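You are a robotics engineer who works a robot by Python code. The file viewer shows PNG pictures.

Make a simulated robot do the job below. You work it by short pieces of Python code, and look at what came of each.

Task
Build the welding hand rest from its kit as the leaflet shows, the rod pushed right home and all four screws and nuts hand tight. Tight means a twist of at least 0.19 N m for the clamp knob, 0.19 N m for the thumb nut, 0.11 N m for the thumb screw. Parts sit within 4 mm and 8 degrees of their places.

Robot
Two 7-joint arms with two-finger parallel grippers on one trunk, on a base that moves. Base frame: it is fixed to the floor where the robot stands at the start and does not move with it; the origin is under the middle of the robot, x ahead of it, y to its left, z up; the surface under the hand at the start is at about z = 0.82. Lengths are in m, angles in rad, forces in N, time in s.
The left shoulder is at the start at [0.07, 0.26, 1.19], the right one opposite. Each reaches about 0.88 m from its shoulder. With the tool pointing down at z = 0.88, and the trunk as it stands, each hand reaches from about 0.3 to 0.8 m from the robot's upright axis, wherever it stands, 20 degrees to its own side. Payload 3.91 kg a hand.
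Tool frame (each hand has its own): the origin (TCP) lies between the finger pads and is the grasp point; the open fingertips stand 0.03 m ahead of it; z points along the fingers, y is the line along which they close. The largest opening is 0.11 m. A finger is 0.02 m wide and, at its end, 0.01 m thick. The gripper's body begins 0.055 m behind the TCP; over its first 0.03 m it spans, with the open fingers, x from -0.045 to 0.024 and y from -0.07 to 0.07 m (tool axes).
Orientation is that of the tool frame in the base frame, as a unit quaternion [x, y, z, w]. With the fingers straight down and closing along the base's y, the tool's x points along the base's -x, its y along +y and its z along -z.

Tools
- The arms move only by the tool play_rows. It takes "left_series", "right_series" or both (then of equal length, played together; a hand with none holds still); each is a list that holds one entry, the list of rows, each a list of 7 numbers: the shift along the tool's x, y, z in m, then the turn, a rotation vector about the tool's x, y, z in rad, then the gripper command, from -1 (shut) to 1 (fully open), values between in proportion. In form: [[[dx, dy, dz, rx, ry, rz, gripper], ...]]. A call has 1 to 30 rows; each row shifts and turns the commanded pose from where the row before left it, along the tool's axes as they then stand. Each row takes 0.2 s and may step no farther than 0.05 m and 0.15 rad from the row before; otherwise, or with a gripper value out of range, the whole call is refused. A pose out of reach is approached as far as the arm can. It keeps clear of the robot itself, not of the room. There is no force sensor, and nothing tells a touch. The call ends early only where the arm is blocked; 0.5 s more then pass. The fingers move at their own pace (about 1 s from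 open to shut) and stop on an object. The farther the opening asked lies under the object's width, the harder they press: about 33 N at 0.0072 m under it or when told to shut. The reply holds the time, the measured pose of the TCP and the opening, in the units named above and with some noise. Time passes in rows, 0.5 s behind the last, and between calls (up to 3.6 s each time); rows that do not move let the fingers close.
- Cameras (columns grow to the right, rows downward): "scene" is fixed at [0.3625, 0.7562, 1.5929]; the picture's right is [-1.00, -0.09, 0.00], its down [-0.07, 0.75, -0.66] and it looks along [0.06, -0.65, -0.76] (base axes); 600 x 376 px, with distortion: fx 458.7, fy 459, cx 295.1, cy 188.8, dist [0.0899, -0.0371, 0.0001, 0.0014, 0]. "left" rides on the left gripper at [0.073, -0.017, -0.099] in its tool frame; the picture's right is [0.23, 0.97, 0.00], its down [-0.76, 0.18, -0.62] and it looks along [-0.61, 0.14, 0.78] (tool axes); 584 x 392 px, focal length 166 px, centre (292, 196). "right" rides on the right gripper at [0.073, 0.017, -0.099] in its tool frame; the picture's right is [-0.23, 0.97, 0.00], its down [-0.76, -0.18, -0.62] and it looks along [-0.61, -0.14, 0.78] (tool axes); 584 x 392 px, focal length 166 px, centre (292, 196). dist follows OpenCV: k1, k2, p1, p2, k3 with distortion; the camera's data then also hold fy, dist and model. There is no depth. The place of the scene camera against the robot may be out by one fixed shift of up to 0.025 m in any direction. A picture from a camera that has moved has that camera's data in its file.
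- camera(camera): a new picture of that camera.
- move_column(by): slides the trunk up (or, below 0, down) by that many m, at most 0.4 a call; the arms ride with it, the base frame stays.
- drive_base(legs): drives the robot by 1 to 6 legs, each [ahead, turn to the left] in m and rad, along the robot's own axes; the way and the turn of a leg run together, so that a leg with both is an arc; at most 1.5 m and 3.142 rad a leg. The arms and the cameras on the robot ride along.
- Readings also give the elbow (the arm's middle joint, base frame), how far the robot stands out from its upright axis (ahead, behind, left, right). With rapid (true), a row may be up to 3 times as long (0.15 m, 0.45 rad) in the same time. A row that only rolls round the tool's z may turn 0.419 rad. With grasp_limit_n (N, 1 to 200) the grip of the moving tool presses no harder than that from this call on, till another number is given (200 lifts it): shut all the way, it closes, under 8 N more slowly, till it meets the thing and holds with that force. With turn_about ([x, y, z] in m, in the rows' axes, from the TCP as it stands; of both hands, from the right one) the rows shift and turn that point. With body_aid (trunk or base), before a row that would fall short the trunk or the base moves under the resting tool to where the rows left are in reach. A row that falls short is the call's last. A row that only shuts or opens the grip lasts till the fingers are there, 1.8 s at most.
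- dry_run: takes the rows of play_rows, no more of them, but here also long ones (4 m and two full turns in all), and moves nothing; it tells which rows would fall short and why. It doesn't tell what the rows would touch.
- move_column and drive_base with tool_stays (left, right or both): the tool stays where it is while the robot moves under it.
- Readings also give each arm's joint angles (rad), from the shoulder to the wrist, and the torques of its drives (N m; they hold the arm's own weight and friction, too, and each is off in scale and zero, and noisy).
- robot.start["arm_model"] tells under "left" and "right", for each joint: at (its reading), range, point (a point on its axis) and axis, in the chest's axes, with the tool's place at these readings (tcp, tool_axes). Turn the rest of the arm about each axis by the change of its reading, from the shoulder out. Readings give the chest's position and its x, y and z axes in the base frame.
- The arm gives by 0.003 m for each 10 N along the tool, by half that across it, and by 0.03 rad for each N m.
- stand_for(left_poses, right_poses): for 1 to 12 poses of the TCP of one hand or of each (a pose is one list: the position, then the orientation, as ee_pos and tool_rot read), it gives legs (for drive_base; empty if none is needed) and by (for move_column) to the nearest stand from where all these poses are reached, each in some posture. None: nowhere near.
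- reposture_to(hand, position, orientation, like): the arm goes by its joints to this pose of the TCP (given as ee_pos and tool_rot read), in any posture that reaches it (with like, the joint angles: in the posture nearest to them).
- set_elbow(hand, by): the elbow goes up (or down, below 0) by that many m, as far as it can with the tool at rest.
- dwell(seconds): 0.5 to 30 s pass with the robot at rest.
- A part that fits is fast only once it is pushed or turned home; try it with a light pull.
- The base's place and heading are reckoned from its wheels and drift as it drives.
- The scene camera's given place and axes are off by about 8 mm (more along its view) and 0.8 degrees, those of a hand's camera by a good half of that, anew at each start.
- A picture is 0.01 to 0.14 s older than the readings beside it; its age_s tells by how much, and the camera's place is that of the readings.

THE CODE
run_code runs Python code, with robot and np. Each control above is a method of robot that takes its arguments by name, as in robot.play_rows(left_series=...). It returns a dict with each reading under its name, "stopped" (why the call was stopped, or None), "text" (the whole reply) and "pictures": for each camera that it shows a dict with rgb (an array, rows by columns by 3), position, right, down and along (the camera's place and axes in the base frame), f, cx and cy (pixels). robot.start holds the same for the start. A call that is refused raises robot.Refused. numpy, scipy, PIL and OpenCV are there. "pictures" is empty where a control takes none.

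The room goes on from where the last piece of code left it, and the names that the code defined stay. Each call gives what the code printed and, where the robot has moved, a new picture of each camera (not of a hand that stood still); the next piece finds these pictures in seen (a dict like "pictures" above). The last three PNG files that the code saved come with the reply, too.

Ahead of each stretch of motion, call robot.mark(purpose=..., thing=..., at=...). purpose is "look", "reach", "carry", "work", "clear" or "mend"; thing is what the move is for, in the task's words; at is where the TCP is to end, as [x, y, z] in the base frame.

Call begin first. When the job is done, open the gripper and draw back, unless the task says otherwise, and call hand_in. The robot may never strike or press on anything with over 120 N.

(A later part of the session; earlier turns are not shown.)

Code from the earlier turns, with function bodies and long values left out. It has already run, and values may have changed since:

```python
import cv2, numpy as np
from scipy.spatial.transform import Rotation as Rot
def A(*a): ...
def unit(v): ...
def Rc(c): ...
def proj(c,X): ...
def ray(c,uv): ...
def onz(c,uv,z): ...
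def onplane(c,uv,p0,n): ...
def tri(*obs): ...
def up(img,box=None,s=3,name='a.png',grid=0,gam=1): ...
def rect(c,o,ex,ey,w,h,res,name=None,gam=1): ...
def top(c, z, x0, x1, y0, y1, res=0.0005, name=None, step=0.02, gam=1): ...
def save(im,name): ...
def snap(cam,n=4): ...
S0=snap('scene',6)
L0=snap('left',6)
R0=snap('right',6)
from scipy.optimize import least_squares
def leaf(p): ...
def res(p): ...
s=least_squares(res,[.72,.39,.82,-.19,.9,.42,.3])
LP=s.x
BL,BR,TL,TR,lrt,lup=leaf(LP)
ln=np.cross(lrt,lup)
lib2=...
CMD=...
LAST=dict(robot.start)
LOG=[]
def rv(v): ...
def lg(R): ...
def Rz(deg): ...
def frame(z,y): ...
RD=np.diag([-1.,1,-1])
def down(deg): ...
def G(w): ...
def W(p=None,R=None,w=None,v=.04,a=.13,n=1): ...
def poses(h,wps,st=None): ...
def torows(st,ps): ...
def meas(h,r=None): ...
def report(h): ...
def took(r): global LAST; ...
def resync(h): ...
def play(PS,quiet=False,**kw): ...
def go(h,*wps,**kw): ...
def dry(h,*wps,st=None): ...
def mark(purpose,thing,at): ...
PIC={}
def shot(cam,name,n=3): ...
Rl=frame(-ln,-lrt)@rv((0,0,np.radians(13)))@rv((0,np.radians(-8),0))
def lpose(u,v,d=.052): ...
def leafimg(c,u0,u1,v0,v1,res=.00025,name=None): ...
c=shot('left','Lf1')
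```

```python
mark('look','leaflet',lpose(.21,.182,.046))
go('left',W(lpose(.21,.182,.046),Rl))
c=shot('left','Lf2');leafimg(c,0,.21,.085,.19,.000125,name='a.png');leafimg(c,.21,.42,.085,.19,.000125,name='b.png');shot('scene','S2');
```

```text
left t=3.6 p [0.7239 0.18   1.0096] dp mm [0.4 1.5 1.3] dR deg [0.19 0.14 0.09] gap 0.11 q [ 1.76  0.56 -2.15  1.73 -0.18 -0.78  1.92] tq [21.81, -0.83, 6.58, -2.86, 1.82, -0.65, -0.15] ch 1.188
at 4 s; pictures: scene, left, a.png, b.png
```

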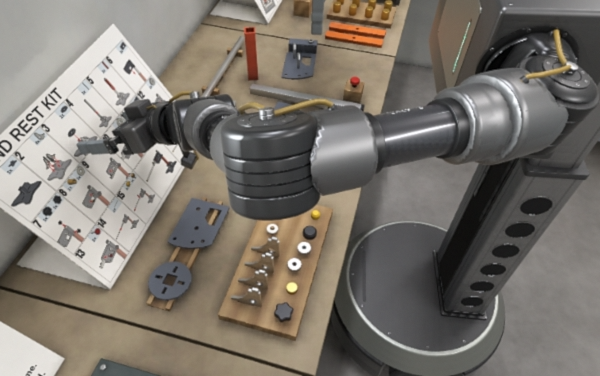

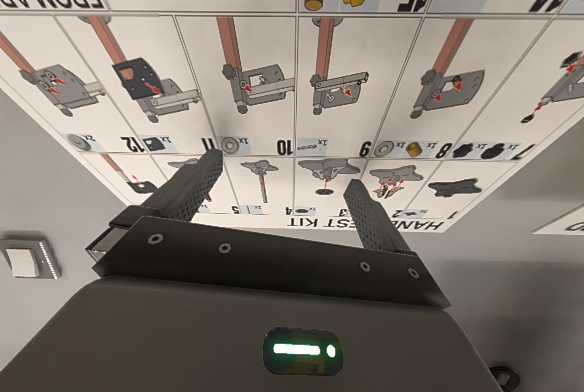

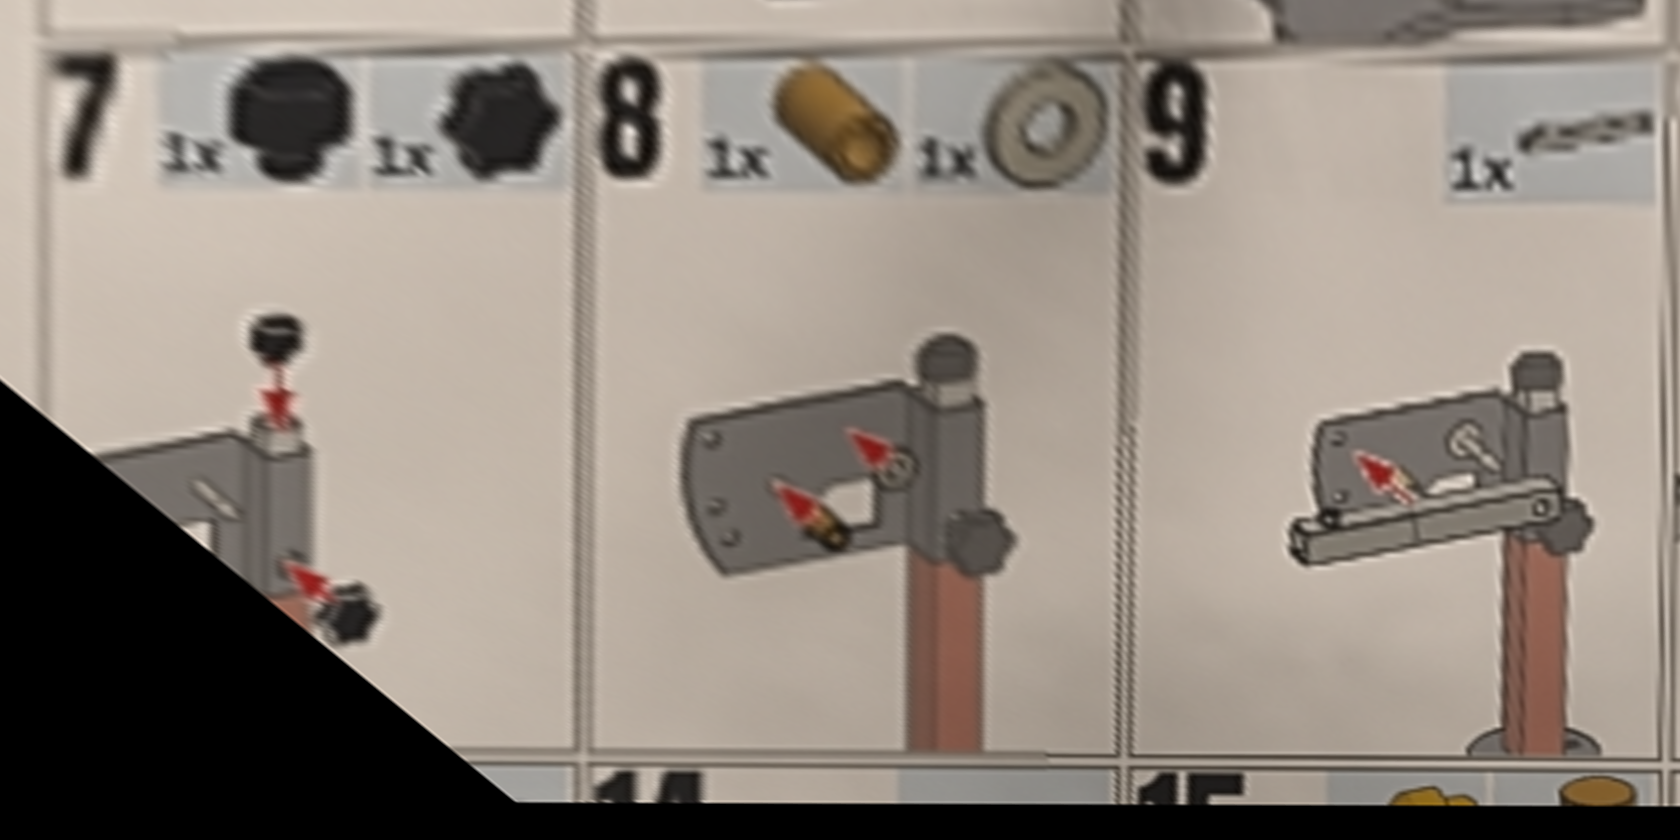

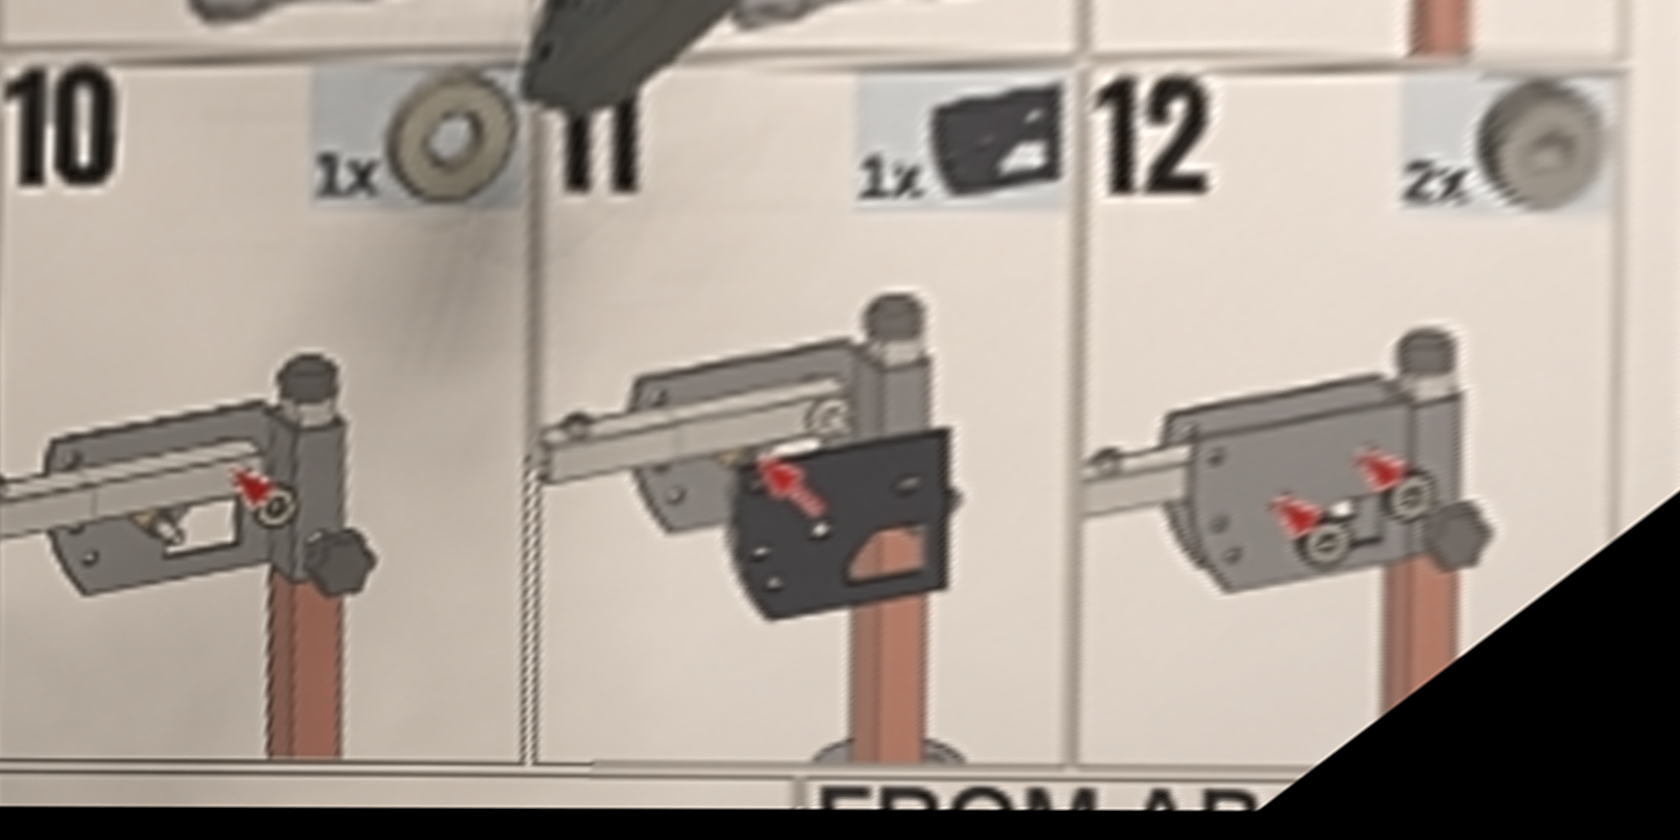

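```python
mark('look','leaflet',lpose(.18,.1,.046))
go('left',W(lpose(.18,.1,.046),Rl))
c=shot('left','Lf3');leafimg(c,0,.21,.0,.105,.000125,name='a.png');leafimg(c,.21,.42,.0,.105,.000125,name='b.png');shot('scene','S3');
```

```text
left t=4.7 p [0.6892 0.2175 0.9384] dp mm [0.3 1.7 1.1] dR deg [0.19 0.14 0.09] gap 0.11 q [ 1.57  0.69 -2.15  1.79  0.13 -0.82  1.6 ] tq [21.12, -0.09, 6.62, -1.9, 1.91, -0.33, -0.15] ch 1.1906
at 5 s; pictures: scene, left, a.png, b.png
```

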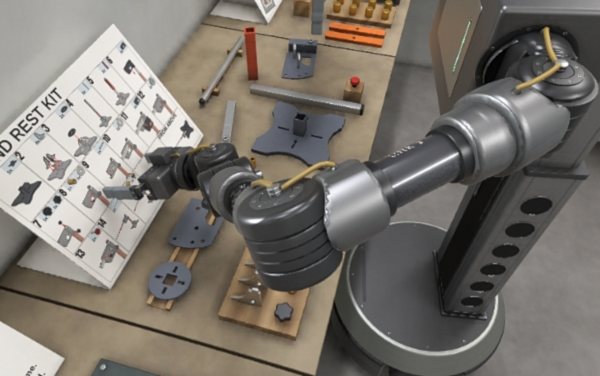

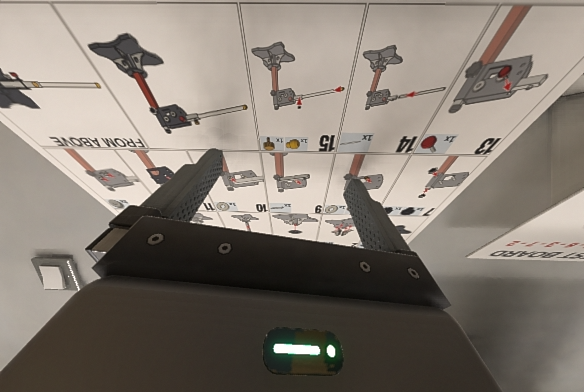

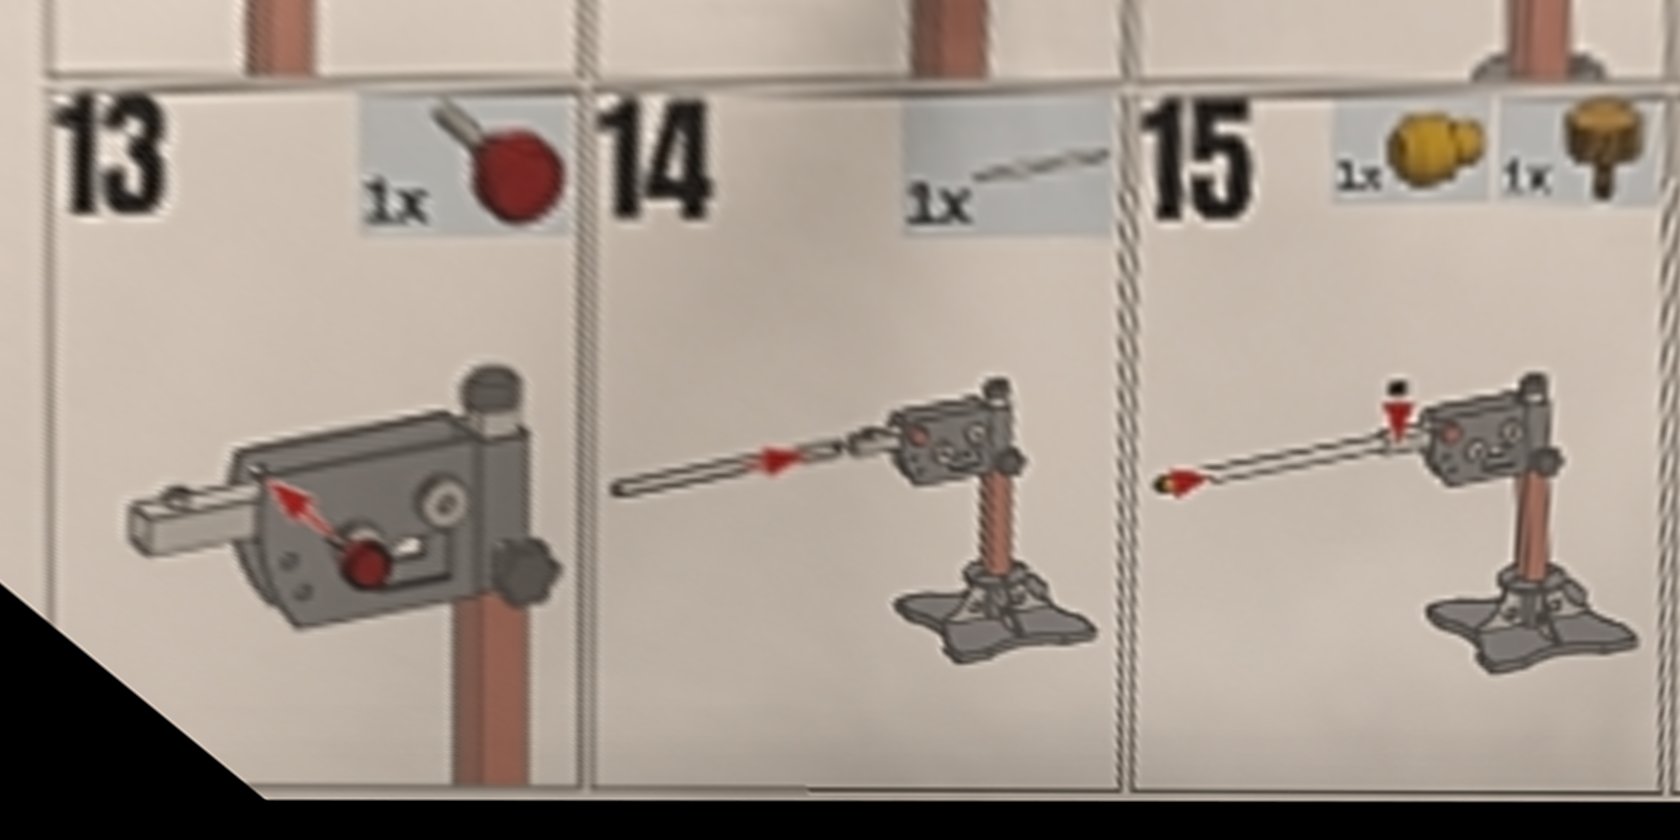

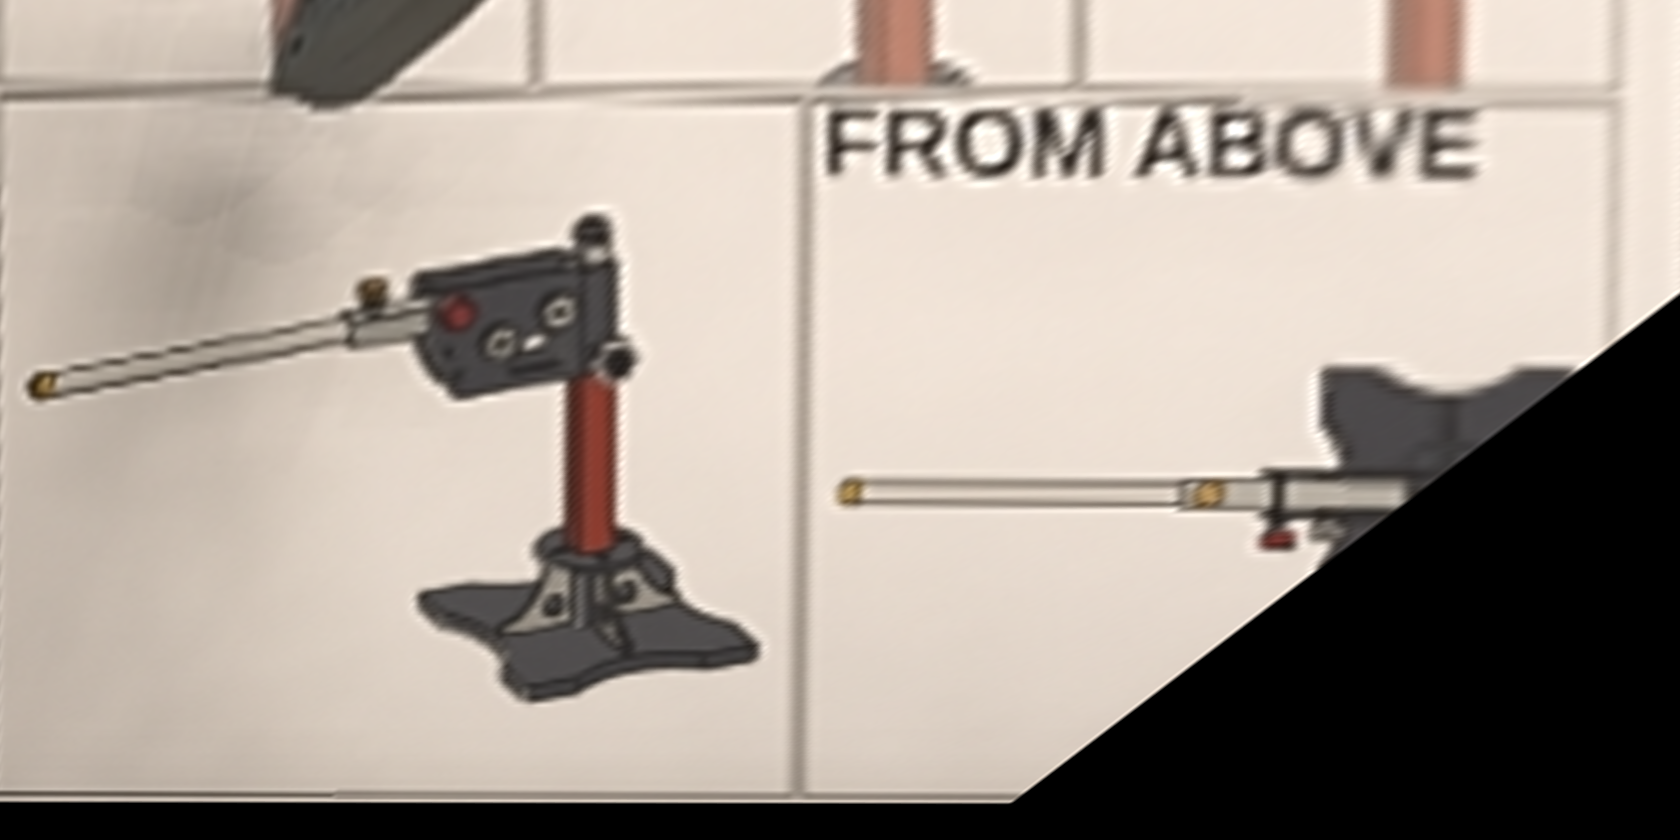

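```python
def tool_of(c):
    return meas(c['cam'],c['rd'])
for n in ['L0','Lf1','Lf2','Lf3','R0']:
    c=PIC[n];p,R=tool_of(c)
    print(n,R.T@(c['position']-p),(Rc(c)@R).ravel(),c['age_s'])
print(seen['left']['position'],PIC['Lf3']['position'])
c=shot('left','Lf3b',4);print(c['position'],np.abs(c['rgb']-PIC['Lf3']['rgb']).mean())
c=shot('right','R0b',4);print(c['position'],R0['position'])
print(open('pics/001_left.json').read())
print(LAST['text'])
up(PIC['S2']['rgb'],(180,0,400,190),6,'s.png',grid=20)
up(PIC['S2']['rgb'],(130,180,350,350),6,'a.png',grid=20)
up(c['rgb'],None,2.5,'r.png',grid=20)
```

```text
L0 [ 0.0717 -0.0178 -0.0999] [ 0.2271  0.9739 -0.0017 -0.762   0.1766 -0.623  -0.6065  0.143   0.7822] 0.031
Lf1 [ 0.0733 -0.0172 -0.0982] [ 0.2275  0.9737  0.0001 -0.7601  0.1778 -0.625  -0.6087  0.1421  0.7805] 0.04
Lf2 [ 0.0715 -0.0179 -0.0971] [ 0.2267  0.9739 -0.001  -0.7606  0.1765 -0.6249 -0.6085  0.1424  0.7807] 0.048
Lf3 [ 0.0736 -0.0176 -0.0976] [ 0.2286  0.9735 -0.0017 -0.761   0.1776 -0.6239 -0.6071  0.1439  0.7815] 0.028
R0 [ 0.0751  0.017  -0.0976] [-0.2241  0.9746 -0.0012 -0.7628 -0.1761 -0.6222 -0.6066 -0.1384  0.7829] 0.045
[0.5727 0.2422 0.9057] [0.5727 0.2422 0.9057]
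[0.5727 0.2422 0.9057] 0.9014056
[ 0.3038 -0.0721  1.2291] [ 0.3025 -0.0719  1.2293]
{"position": [0.4694, 0.3102, 1.2505], "right": [-0.2271, 0.9739, -0.0002], "down": [0.762, 0.1778, 0.6226], "along": [0.6065, 0.1414, -0.7825], "f": 166.5, "cx": 292.0, "cy": 196.0, "age_s": 0.031}
clock: 4.7
left_ee_pos: [0.6892, 0.2175, 0.9384]
left_tool_rot: [0.18, 0.811, -0.002, 0.556]
left_finger_gap: 0.11
left_joint angles: [1.566, 0.693, -2.147, 1.789, 0.126, -0.82, 1.602]
left_joint torques: [21.12, -0.09, 6.62, -1.9, 1.91, -0.33, -0.15]
left_elbow: [0.3795, 0.4819, 1.1725]
right_ee_pos: [0.3767, -0.0893, 1.131]
right_tool_rot: [0.001, 1.0, 0.0, -0.001]
right_finger_gap: 0.1099
right_joint angles: [2.129, 0.278, -1.468, 2.162, -1.459, 0.586, -2.765]
right_joint torques: [18.2, 0.84, 6.02, -4.84, -0.47, -0.07, -0.19]
right_elbow: [0.3843, -0.3332, 1.3937]
left joints allow a turn about the tool's z of: [4.887, -3.142]
trunk travel left (down, up): [-0.7, 0.24]
robot x, y, heading: [0.004, 0.0044, -0.002]
stands out: [0.738, 0.284, 0.564, 0.401]
chest position: [-0.0003, -0.0011, 1.1906]
chest axes: [[1.0, 0.0, -0.0003], [0.0, 1.0, 0.0], [0.0003, 0.0, 1.0]]
at 5 s; pictures: s.png, a.png, r.png
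```

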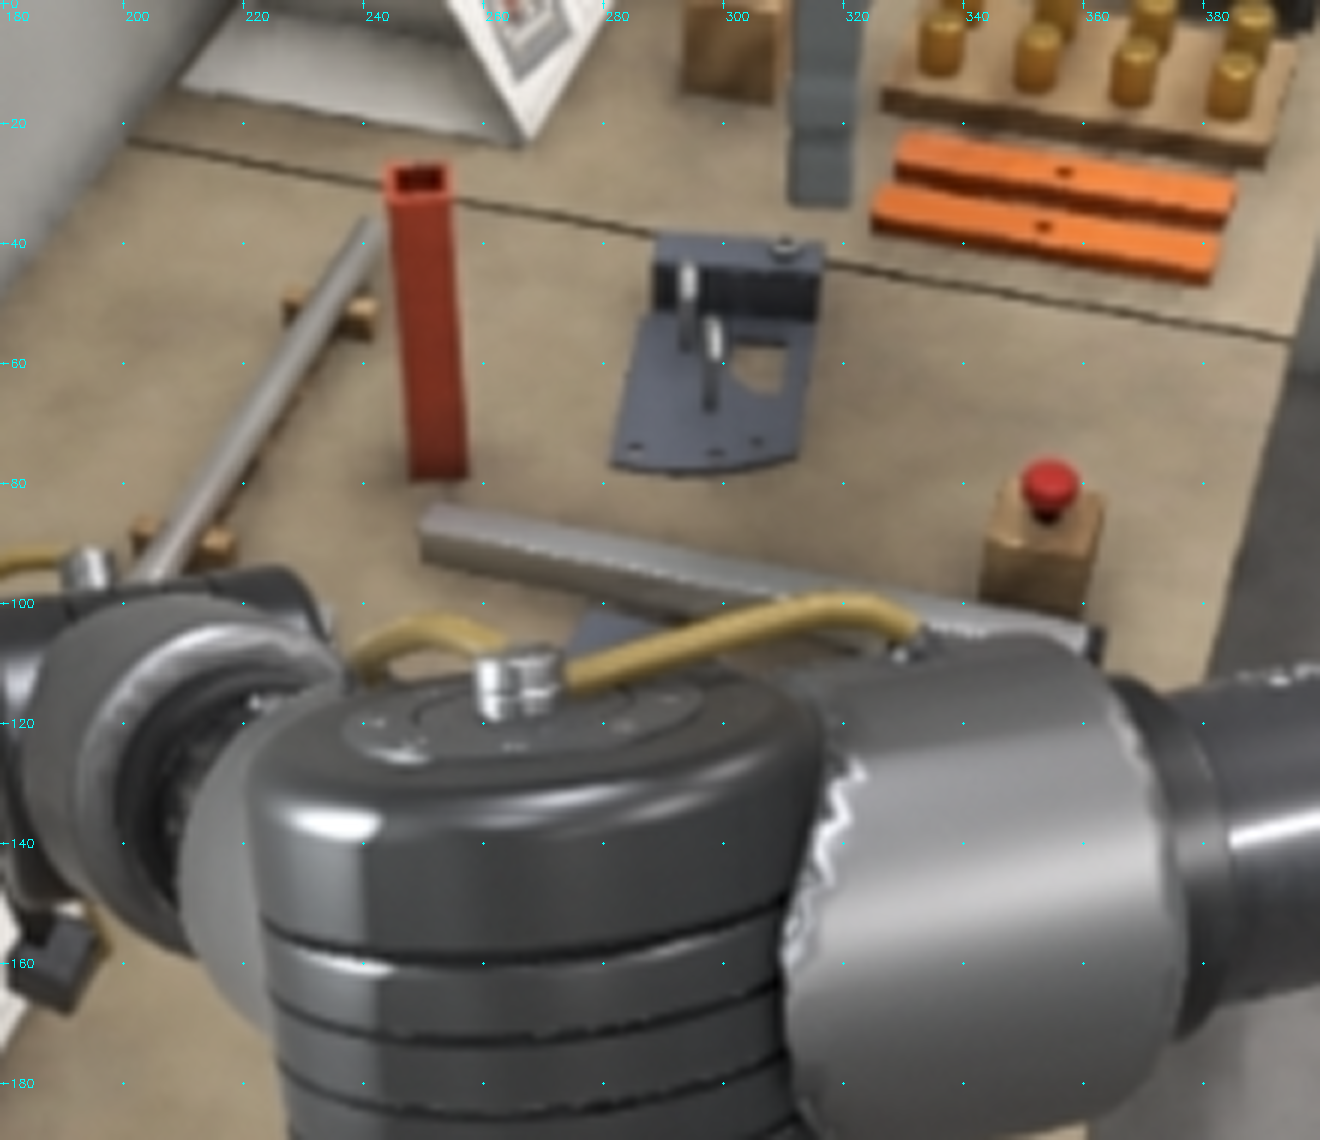

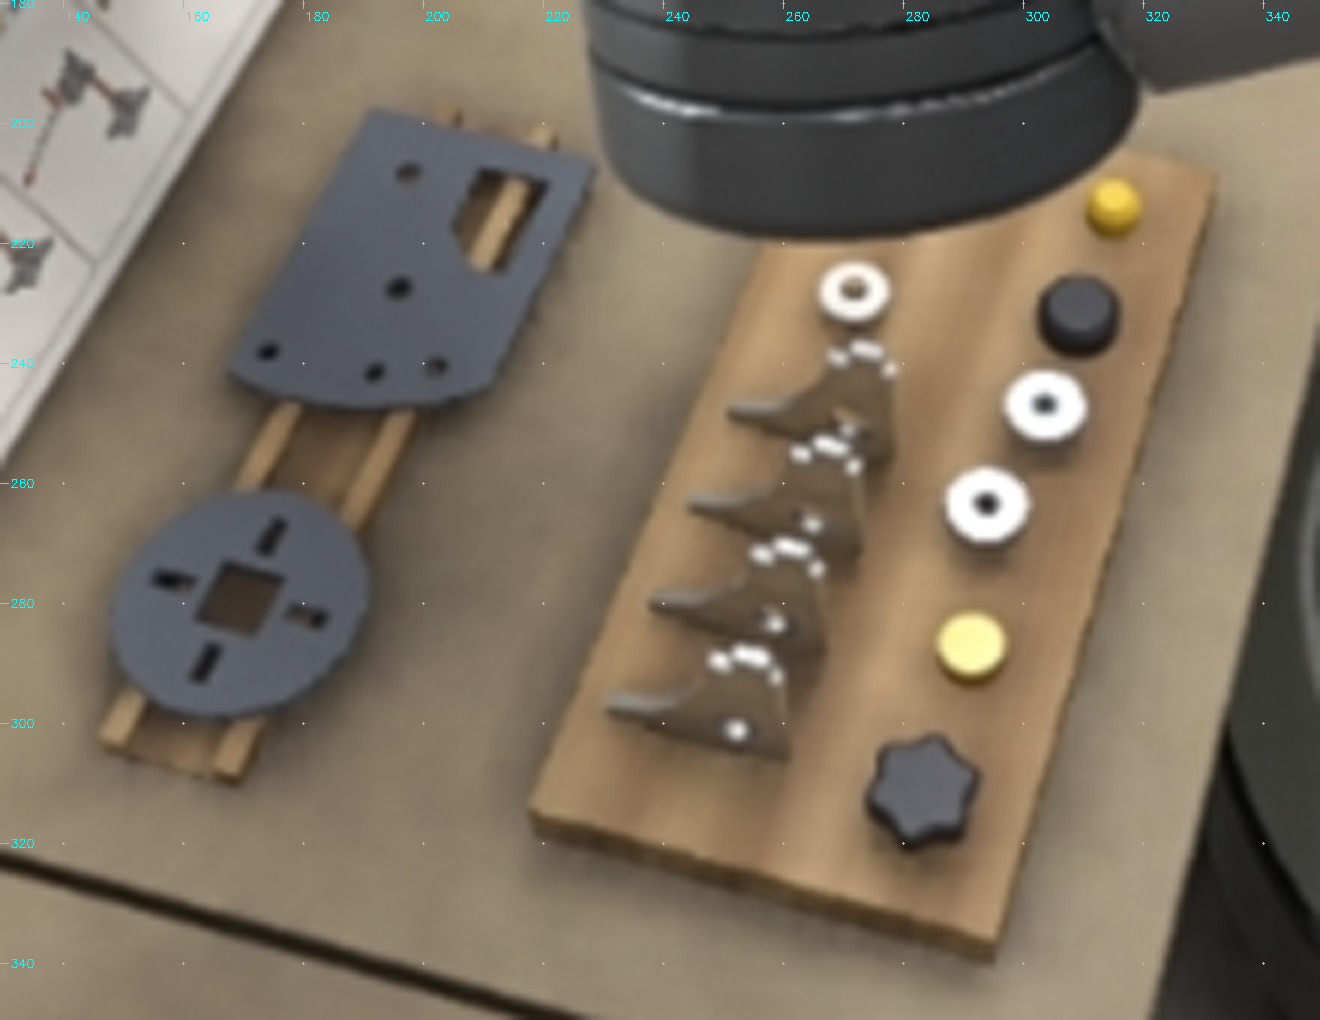

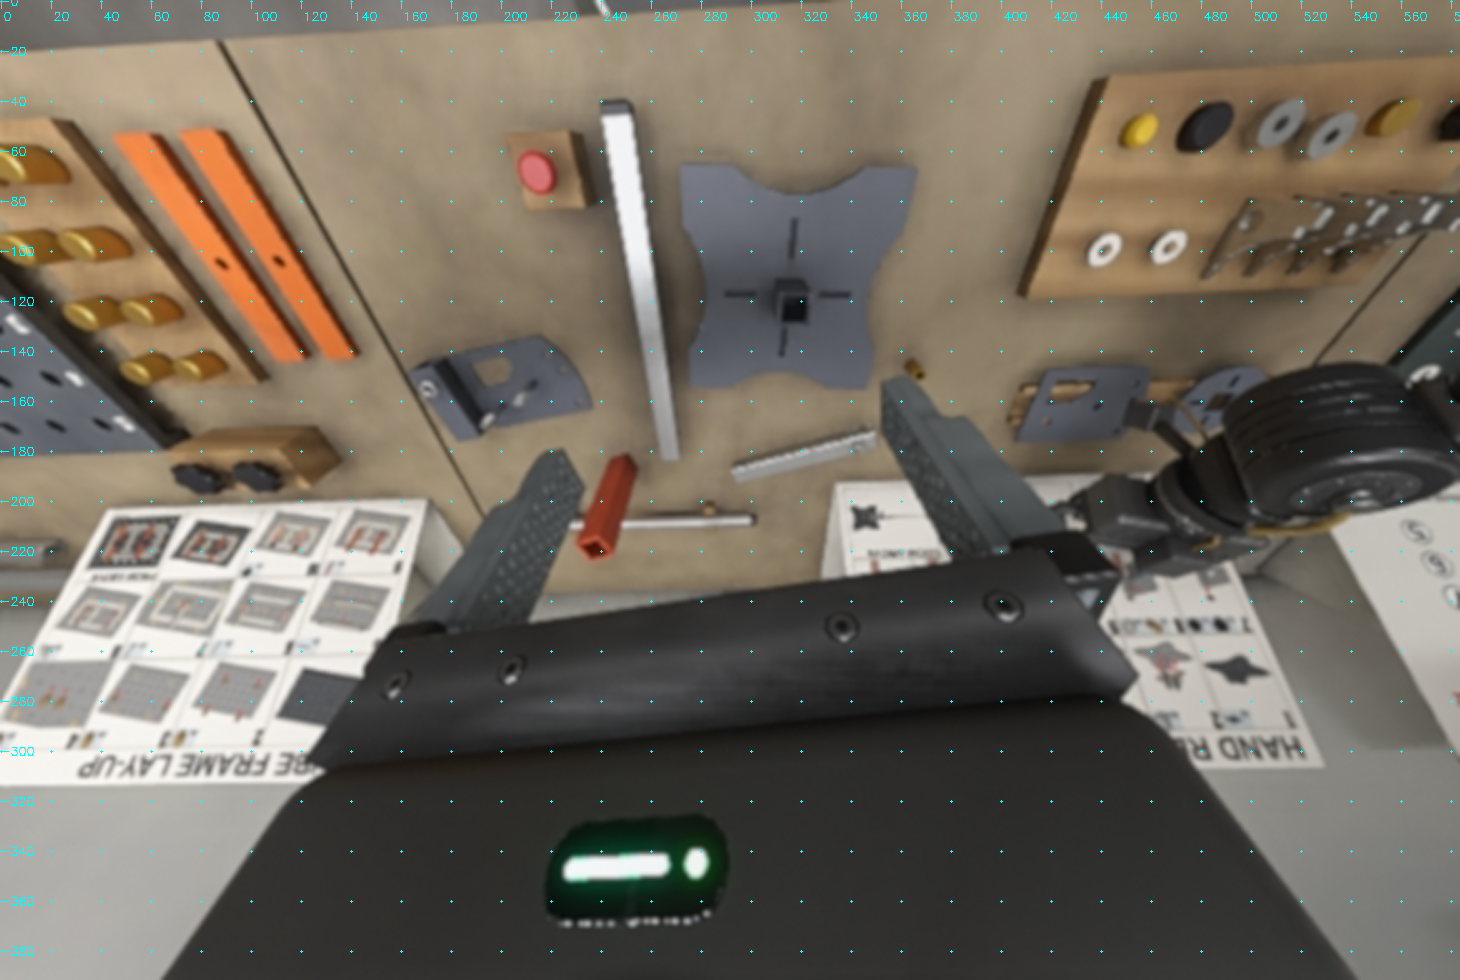

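```python
lib3=r'''
AM={h:{k:np.array(v) for k,v in m.items()} for h,m in robot.start['arm_model'].items()}
def fk(h,q,chest=(0,0,1.19),full=False):
    m=AM[h];R=np.eye(3);t=np.array(chest,float);P=[];Ax=[]
    for i in range(7):
        a=R@unit(m['axis'][i]);p=R@m['point'][i]+t;P.append(p);Ax.append(a)
        Q=rv(a*(q[i]-m['at'][i]));R=Q@R;t=Q@(t-p)+p
    p=R@m['tcp']+t;Rt=R@Rot.from_matrix(m['tool_axes'].T).as_matrix()
    if full:
        J=np.array([np.r_[np.cross(a,p-o),a] for a,o in zip(Ax,P)]).T
        return p,Rt,J,np.array(P)
    return p,Rt
def ik(h,p,R,q0,chest=(0,0,1.19),it=60):
    q=np.array(q0,float);lo,hi=AM[h]['range'].T
    for i in range(it):
        p1,R1,J,P=fk(h,q,chest,True);e=np.r_[p-p1,.3*lg(R@R1.T)];J=J.copy();J[3:]*=.3
        if np.linalg.norm(e)<1e-5:break
        w=np.ones(7)
        for k in range(3):
            Jw=J*w;dq=w*(Jw.T@np.linalg.solve(Jw@Jw.T+1e-4*np.eye(6),e))
            bad=((q>=hi-1e-6)&(dq>0))|((q<=lo+1e-6)&(dq<0))
            if not bad.any():break
            w[bad]=0
        q=np.clip(q+dq*min(1,.4/np.abs(dq).max()),lo,hi)
    return q,np.linalg.norm(e)
def iks(h,p,R,chest=(0,0,1.19),n=25,show=4):
    lo,hi=AM[h]['range'].T;rs=np.random.RandomState(0);out=[]
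    for i in range(n):
        q,e=ik(h,np.array(p),R,lo+(hi-lo)*rs.rand(7),chest)
        if e<1e-4: out.append((np.minimum(q-lo,hi-q).min(),q))
    out.sort(key=lambda x:-x[0])
    for m,q in out[:show]: print('  m %.2f'%m,np.round(q,2),'elbow',np.round(fk(h,q,chest,True)[3][3],2))
    if not out: print('  none')
    return out
'''
open('lib3.py','w').write(lib3);exec(lib3)
for r in [robot.start]+LOG:
    for h in('left','right'):
        p,R=fk(h,r[h+'_joint angles'],(0,0,1.19));pm,Rm=meas(h,r)
        print(h,np.round((pm-p)*1e3,1),np.round(np.degrees(lg(Rm@R.T)),2),pm,r['chest position'])
P=fk('left',AM['left']['at'],full=True)[3];print(np.linalg.norm(np.diff(P,axis=0),axis=1))
for yaw in(-11,79,169,-101):
    print('yaw',yaw,'tray');iks('left',(.455,.33,.89),down(yaw),show=2);print(' base');iks('left',(.41,-.04,.89),down(yaw),show=2)
```

```text
left [-0.7  0.6 -0.6] [-0.15  0.07 -0.  ] [0.5411 0.3278 1.1506] [-0.001, -0.0009, 1.19]
right [ 1.4 -0.4 -0. ] [-0.17  0.   -0.12] [ 0.3776 -0.0891  1.1317] [-0.001, -0.0009, 1.19]
left [1.  0.6 2. ] [0.05 0.1  0.02] [0.7564 0.1496 1.0839] [0.0007, 0.001, 1.1903]
right [ 0.8 -0.5  1. ] [-0.04  0.14 -0.14] [ 0.377  -0.0892  1.1309] [0.0007, 0.001, 1.1903]
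left [ 0.2  1.  -2.1] [ 0.02  0.15 -0.18] [0.7239 0.18   1.0096] [0.0009, 0.0001, 1.188]
right [ 0.7  0.4 -1.2] [-0.05 -0.02 -0.07] [ 0.3768 -0.0888  1.1313] [0.0009, 0.0001, 1.188]
left [ 0.5  0.5 -1.1] [-0.06  0.19 -0.09] [0.6892 0.2175 0.9384] [-0.0003, -0.0011, 1.1906]
right [ 0.6 -0.1 -0.3] [-0.06  0.03 -0.06] [ 0.3767 -0.0893  1.131 ] [-0.0003, -0.0011, 1.1906]
[0.0723 0.1135 0.2667 0.2342 0.0775 0.055 ]
yaw -11 tray
  m 0.02 [ 1.91 -0.38  2.25  2.05  0.95  0.04  2.94] elbow [0.42 0.14 1.29]
  m 0.02 [ 1.91 -0.39  2.24  2.05  0.96  0.04  2.95] elbow [0.42 0.14 1.29]
 base
  m 0.11 [ 1.94 -0.24 -2.18  1.81 -0.82  0.2  -2.89] elbow [0.41 0.15 1.31]
  m 0.04 [ 1.81 -0.17 -2.01  1.79 -1.06  0.13 -2.96] elbow [0.43 0.17 1.27]
yaw 79 tray
<string>:24: RuntimeWarning: divide by zero encountered in scalar divide
  m 0.12 [ 2.01  0.7  -2.45  2.06 -0.91  0.05 -2.11] elbow [0.35 0.49 1.3 ]
  m 0.05 [-1.1   2.47  0.64  2.06 -0.86  0.06 -2.1 ] elbow [0.36 0.48 1.31]
 base
  m 0.26 [ 1.73 -0.14 -1.89  1.77 -1.2   0.08 -1.44] elbow [0.44 0.18 1.24]
  m 0.26 [ 1.74 -0.14 -1.91  1.77 -1.19  0.09 -1.43] elbow [0.44 0.18 1.24]
yaw 169 tray
  m 0.34 [ 1.87  0.79 -2.19  2.04 -1.12  0.01 -0.57] elbow [0.35 0.51 1.26]
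  m 0.19 [ 1.98  0.73 -2.38  2.05 -0.97  0.04 -0.55] elbow [0.35 0.5  1.29]
 base
  m 0.26 [ 1.75 -0.14 -1.93  1.78 -1.16  0.1   0.15] elbow [0.44 0.18 1.25]
  m 0.23 [ 1.7  -0.13 -1.87  1.77 -1.24  0.07  0.13] elbow [0.44 0.18 1.23]
yaw -101 tray
  m 0.07 [ 1.97 -0.34  2.35  2.06  0.84  0.06  1.36] elbow [0.41 0.16 1.31]
  m 0.04 [ 1.6   0.87 -1.75  2.02 -1.43 -0.05  0.96] elbow [0.34 0.53 1.19]
 base
  m 0.00 [ 2.14 -0.4  -2.46  1.84 -0.4   0.27  1.96] elbow [0.37 0.09 1.35]
at 5 s; pictures: none, as the robot has not moved
```

```python
g1=onz(L0,(298,28),.89);print(g1)
pL=A(g1[0]+.004,g1[1],.95);pR=A(.39,-.30,1.03)
mark('reach','gusset',pL)
PL=poses('left',[W((.60,.25,.975),CMD['left']['R']@rv(.4*lg(CMD['left']['R'].T@down(-11))),w=.02),W(pL,down(-11),w=.018)])
PR=poses('right',[W(pR,down(-11),w=.06,n=len(PL))])
print(robot.dry_run(left_series=[torows(CMD['left'],PL)],right_series=[torows(CMD['right'],PR)])['text'])
play({'left':PL,'right':PR});
```

```text
[0.4258 0.3095 0.89  ]
every row is in reach
left t=7.4 p [0.4284 0.3093 0.95  ] dp mm [-1.4 -0.2  0. ] dR deg [ 0.33 -0.15  0.09] gap 0.0185 q [ 2.    0.79 -2.1   2.21 -1.23  0.11  2.74] tq [15.58, -3.91, 5.45, -3.15, 0.35, -0.13, -0.24] ch 1.1902
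right t=7.4 p [ 0.3899 -0.3004  1.0283] dp mm [-0.1 -0.4 -1.7] dR deg [ 0.2  -0.36 -0.14] gap 0.0602 q [ 2.17  0.84 -1.96  2.39 -1.33  0.31 -3.01] tq [15.57, -5.22, 4.99, -3.68, -0.39, -0.15, -0.11] ch 1.1902
at 7 s; pictures: scene, right, left
```

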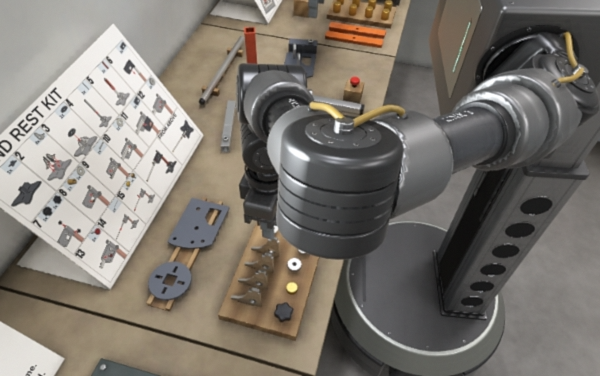

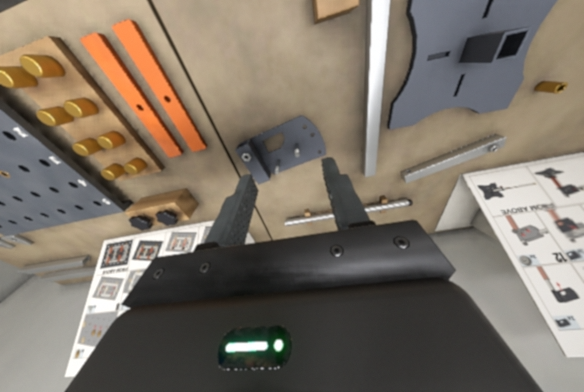

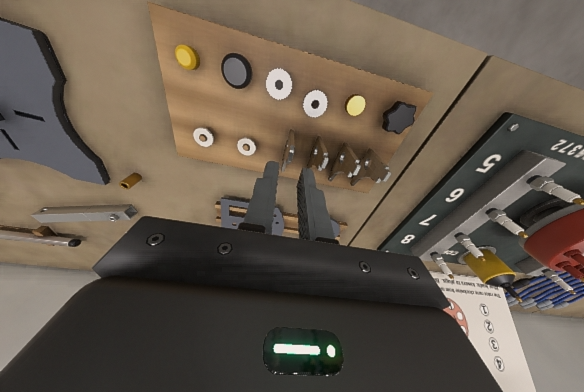

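```python
shot('left','L1',4);shot('right','R1',4);shot('scene','S4',4)
lib4=r'''
from scipy.optimize import least_squares
from scipy.sparse import lil_matrix
def orth(M): u,s,v=np.linalg.svd(M);return u@v
NOM={'left':(A(.0728,-.0174,-.0986),orth(np.array([[.2272,.9738,0],[-.7616,.1777,-.6232],[-.6069,.1416,.782]]))),
     'right':(A(.0728,.0174,-.0986),orth(np.array([[-.2272,.9738,0],[-.7616,-.1777,-.6232],[-.6069,-.1416,.782]])))}
CAL={'left':np.zeros(7),'right':np.zeros(7),'scene':np.zeros(7)}
ADJ={};OBS={};PTS={}
def toolpose(c):
    if 'tp' not in c:
        h=c['cam'];t,C=NOM[h];R1=orth(Rc(c)).T@C;p1=c['position']-R1@t
        p2,R2=meas(h,c['rd']);R=R1@rv(.5*lg(R1.T@R2));c['tp']=((p1+p2)/2,R)
    return c['tp']
def mkcam(h,p,R,k=None,rgb=None):
    k=CAL[h] if k is None else k;t,C=NOM[h];M=rv(k[3:6])@C@R.T
    return dict(position=p+R@(t+k[:3]),right=M[0],down=M[1],along=M[2],f=166.5*(1+k[6]),cx=291.5,cy=195.5,rgb=rgb,p=p,R=R,cam=h)
def cam(n,k=None,a=None):
    c=PIC[n];h=c['cam'];k=CAL[h] if k is None else k
    if h=='scene':
        s=PIC['S0'];M=rv(k[3:6])@orth(Rc(s))
        return dict(position=s['position']+k[:3],right=M[0],down=M[1],along=M[2],f=s['f']*(1+k[6]),fy=s['fy']*(1+k[6]),cx=s['cx'],cy=s['cy'],dist=s['dist'],rgb=c['rgb'],cam=h)
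    p,R=toolpose(c);a=ADJ.get(n,np.zeros(6)) if a is None else a
    return mkcam(h,p+a[:3],rv(a[3:])@R,k,c['rgb'])
SIG={'left':.25,'right':.35,'scene':.3}
def ba(extra=None,verbose=True):
    names=[k for k,o in OBS.items() if len(set(n if PIC[n]['cam']!='scene' else 'S' for n in o))>=2]
    pics=sorted({n for k in names for n in OBS[k]});hp=[n for n in pics if PIC[n]['cam']!='scene']
    for k in names:
        if k not in PTS: PTS[k]=tri(*[(cam(n),A(*uv)) for n,uv in OBS[k].items()])[0]
    hs=['left','right','scene'];o1=21;o2=o1+6*len(hp)
    x0=np.concatenate([CAL[h] for h in hs]+[ADJ.get(n,np.zeros(6)) for n in hp]+[PTS[k] for k in names])
    idx={n:[i for i,k in enumerate(names) if n in OBS[k]] for n in pics}
    uv={n:np.array([OBS[names[i]][n] for i in idx[n]],float) for n in pics}
    ps=np.concatenate([[.005]*3+[.008]*3+[.003]]*2+[[.02]*3+[.02]*3+[.003]]+[[.0005]*3+[.0009]*3]*len(hp))
    def rob(r): return r/(1+(r/2)**2)**.25
    def f(x,raw=False):
        X=x[o2:].reshape(-1,3);out=[]
        for n in pics:
            h=PIC[n]['cam'];j=hs.index(h);a=x[o1+6*hp.index(n):][:6] if h!='scene' else None
            e=proj(cam(n,x[7*j:7*j+7],a),X[idx[n]])-uv[n];out.append(e if raw else rob(e.ravel()/SIG[h]))
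        if raw:return out
        out.append(x[:o2]/ps)
        if extra: out.append(extra(x[:7],x[7:14],dict(zip(names,X))))
        return np.concatenate(out)
    s=least_squares(f,x0,x_scale=1e-3,method='lm' if len(x0)<700 else 'trf',max_nfev=20*len(x0));x=s.x
    for j,h in enumerate(hs):CAL[h]=x[7*j:7*j+7]
    for j,n in enumerate(hp):ADJ[n]=x[o1+6*j:o1+6*j+6]
    for j,k in enumerate(names):PTS[k]=x[o2+3*j:o2+3*j+3]
    if verbose:
        sd=np.sqrt(np.diag(np.linalg.pinv(s.jac.T@s.jac)))
        for j,h in enumerate(hs):print(h,'t mm',np.round(CAL[h][:3]*1e3,2),'r deg',np.round(np.degrees(CAL[h][3:6]),2),'f',round(CAL[h][6],4),'sd',np.round(sd[7*j:7*j+3]*1e3,2),np.round(np.degrees(sd[7*j+3:7*j+6]),2))
        for n,e in zip(pics,f(x,True)):
            d=np.linalg.norm(e,axis=1);print(n,len(d),'med %.2f'%np.median(d),[(names[idx[n][i]],round(d[i],1)) for i in np.where(d>1.2)[0]],np.round(ADJ[n][:3]*1e3,1) if n in hp else '',np.round(np.degrees(ADJ[n][3:]),2) if n in hp else '')
def patch(c,X,ex,ey,s,res):
    n=int(s/res);o=X-(ex+ey)*n*res
    a=np.arange(2*n+1)*res;P=o+a[None,:,None]*ex+a[:,None,None]*ey
    uv=np.nan_to_num(proj(c,P),nan=-99).astype(np.float32)
    g=np.asarray(c['rgb'],np.float32);ok=(uv[...,0]>0)&(uv[...,0]<g.shape[1]-1)&(uv[...,1]>0)&(uv[...,1]<g.shape[0]-1)
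    return cv2.remap(g,uv[...,0],uv[...,1],cv2.INTER_CUBIC,borderMode=cv2.BORDER_REPLICATE),ok.mean()
def match(ca,cb,X,s=.012,sr=.006,ex=A(1,0,0),ey=A(0,1,0),res=.0004,blur=2):
    a,oa=patch(ca,X,ex,ey,s,res);b,ob=patch(cb,X,ex,ey,s+sr,res)
    if oa<.97 or ob<.85:return None,0
    a=cv2.GaussianBlur(a.mean(2),(0,0),blur);b=cv2.GaussianBlur(b.mean(2),(0,0),blur)
    m=cv2.matchTemplate(b,a,cv2.TM_CCOEFF_NORMED);i,j=np.unravel_index(m.argmax(),m.shape)
    if min(i,j)==0 or max(i,j)==len(m)-1:return None,0
    di=.5*(m[i-1,j]-m[i+1,j])/(m[i-1,j]-2*m[i,j]+m[i+1,j]);dj=.5*(m[i,j-1]-m[i,j+1])/(m[i,j-1]-2*m[i,j]+m[i,j+1])
    k=(len(m)-1)/2;return X+ex*(j+dj-k)*res+ey*(i+di-k)*res,float(m[i,j])
'''
open('lib4.py','w').write(lib4);exec(lib4)
up(PIC['L1']['rgb'],(140,0,440,240),5,'a.png',grid=20)
up(PIC['L0']['rgb'],(130,0,400,170),5,'l.png',grid=20)
up(PIC['R1']['rgb'],(220,0,584,240),4,'r.png',grid=20)
```

```text
at 7 s; pictures: a.png, l.png, r.png
```

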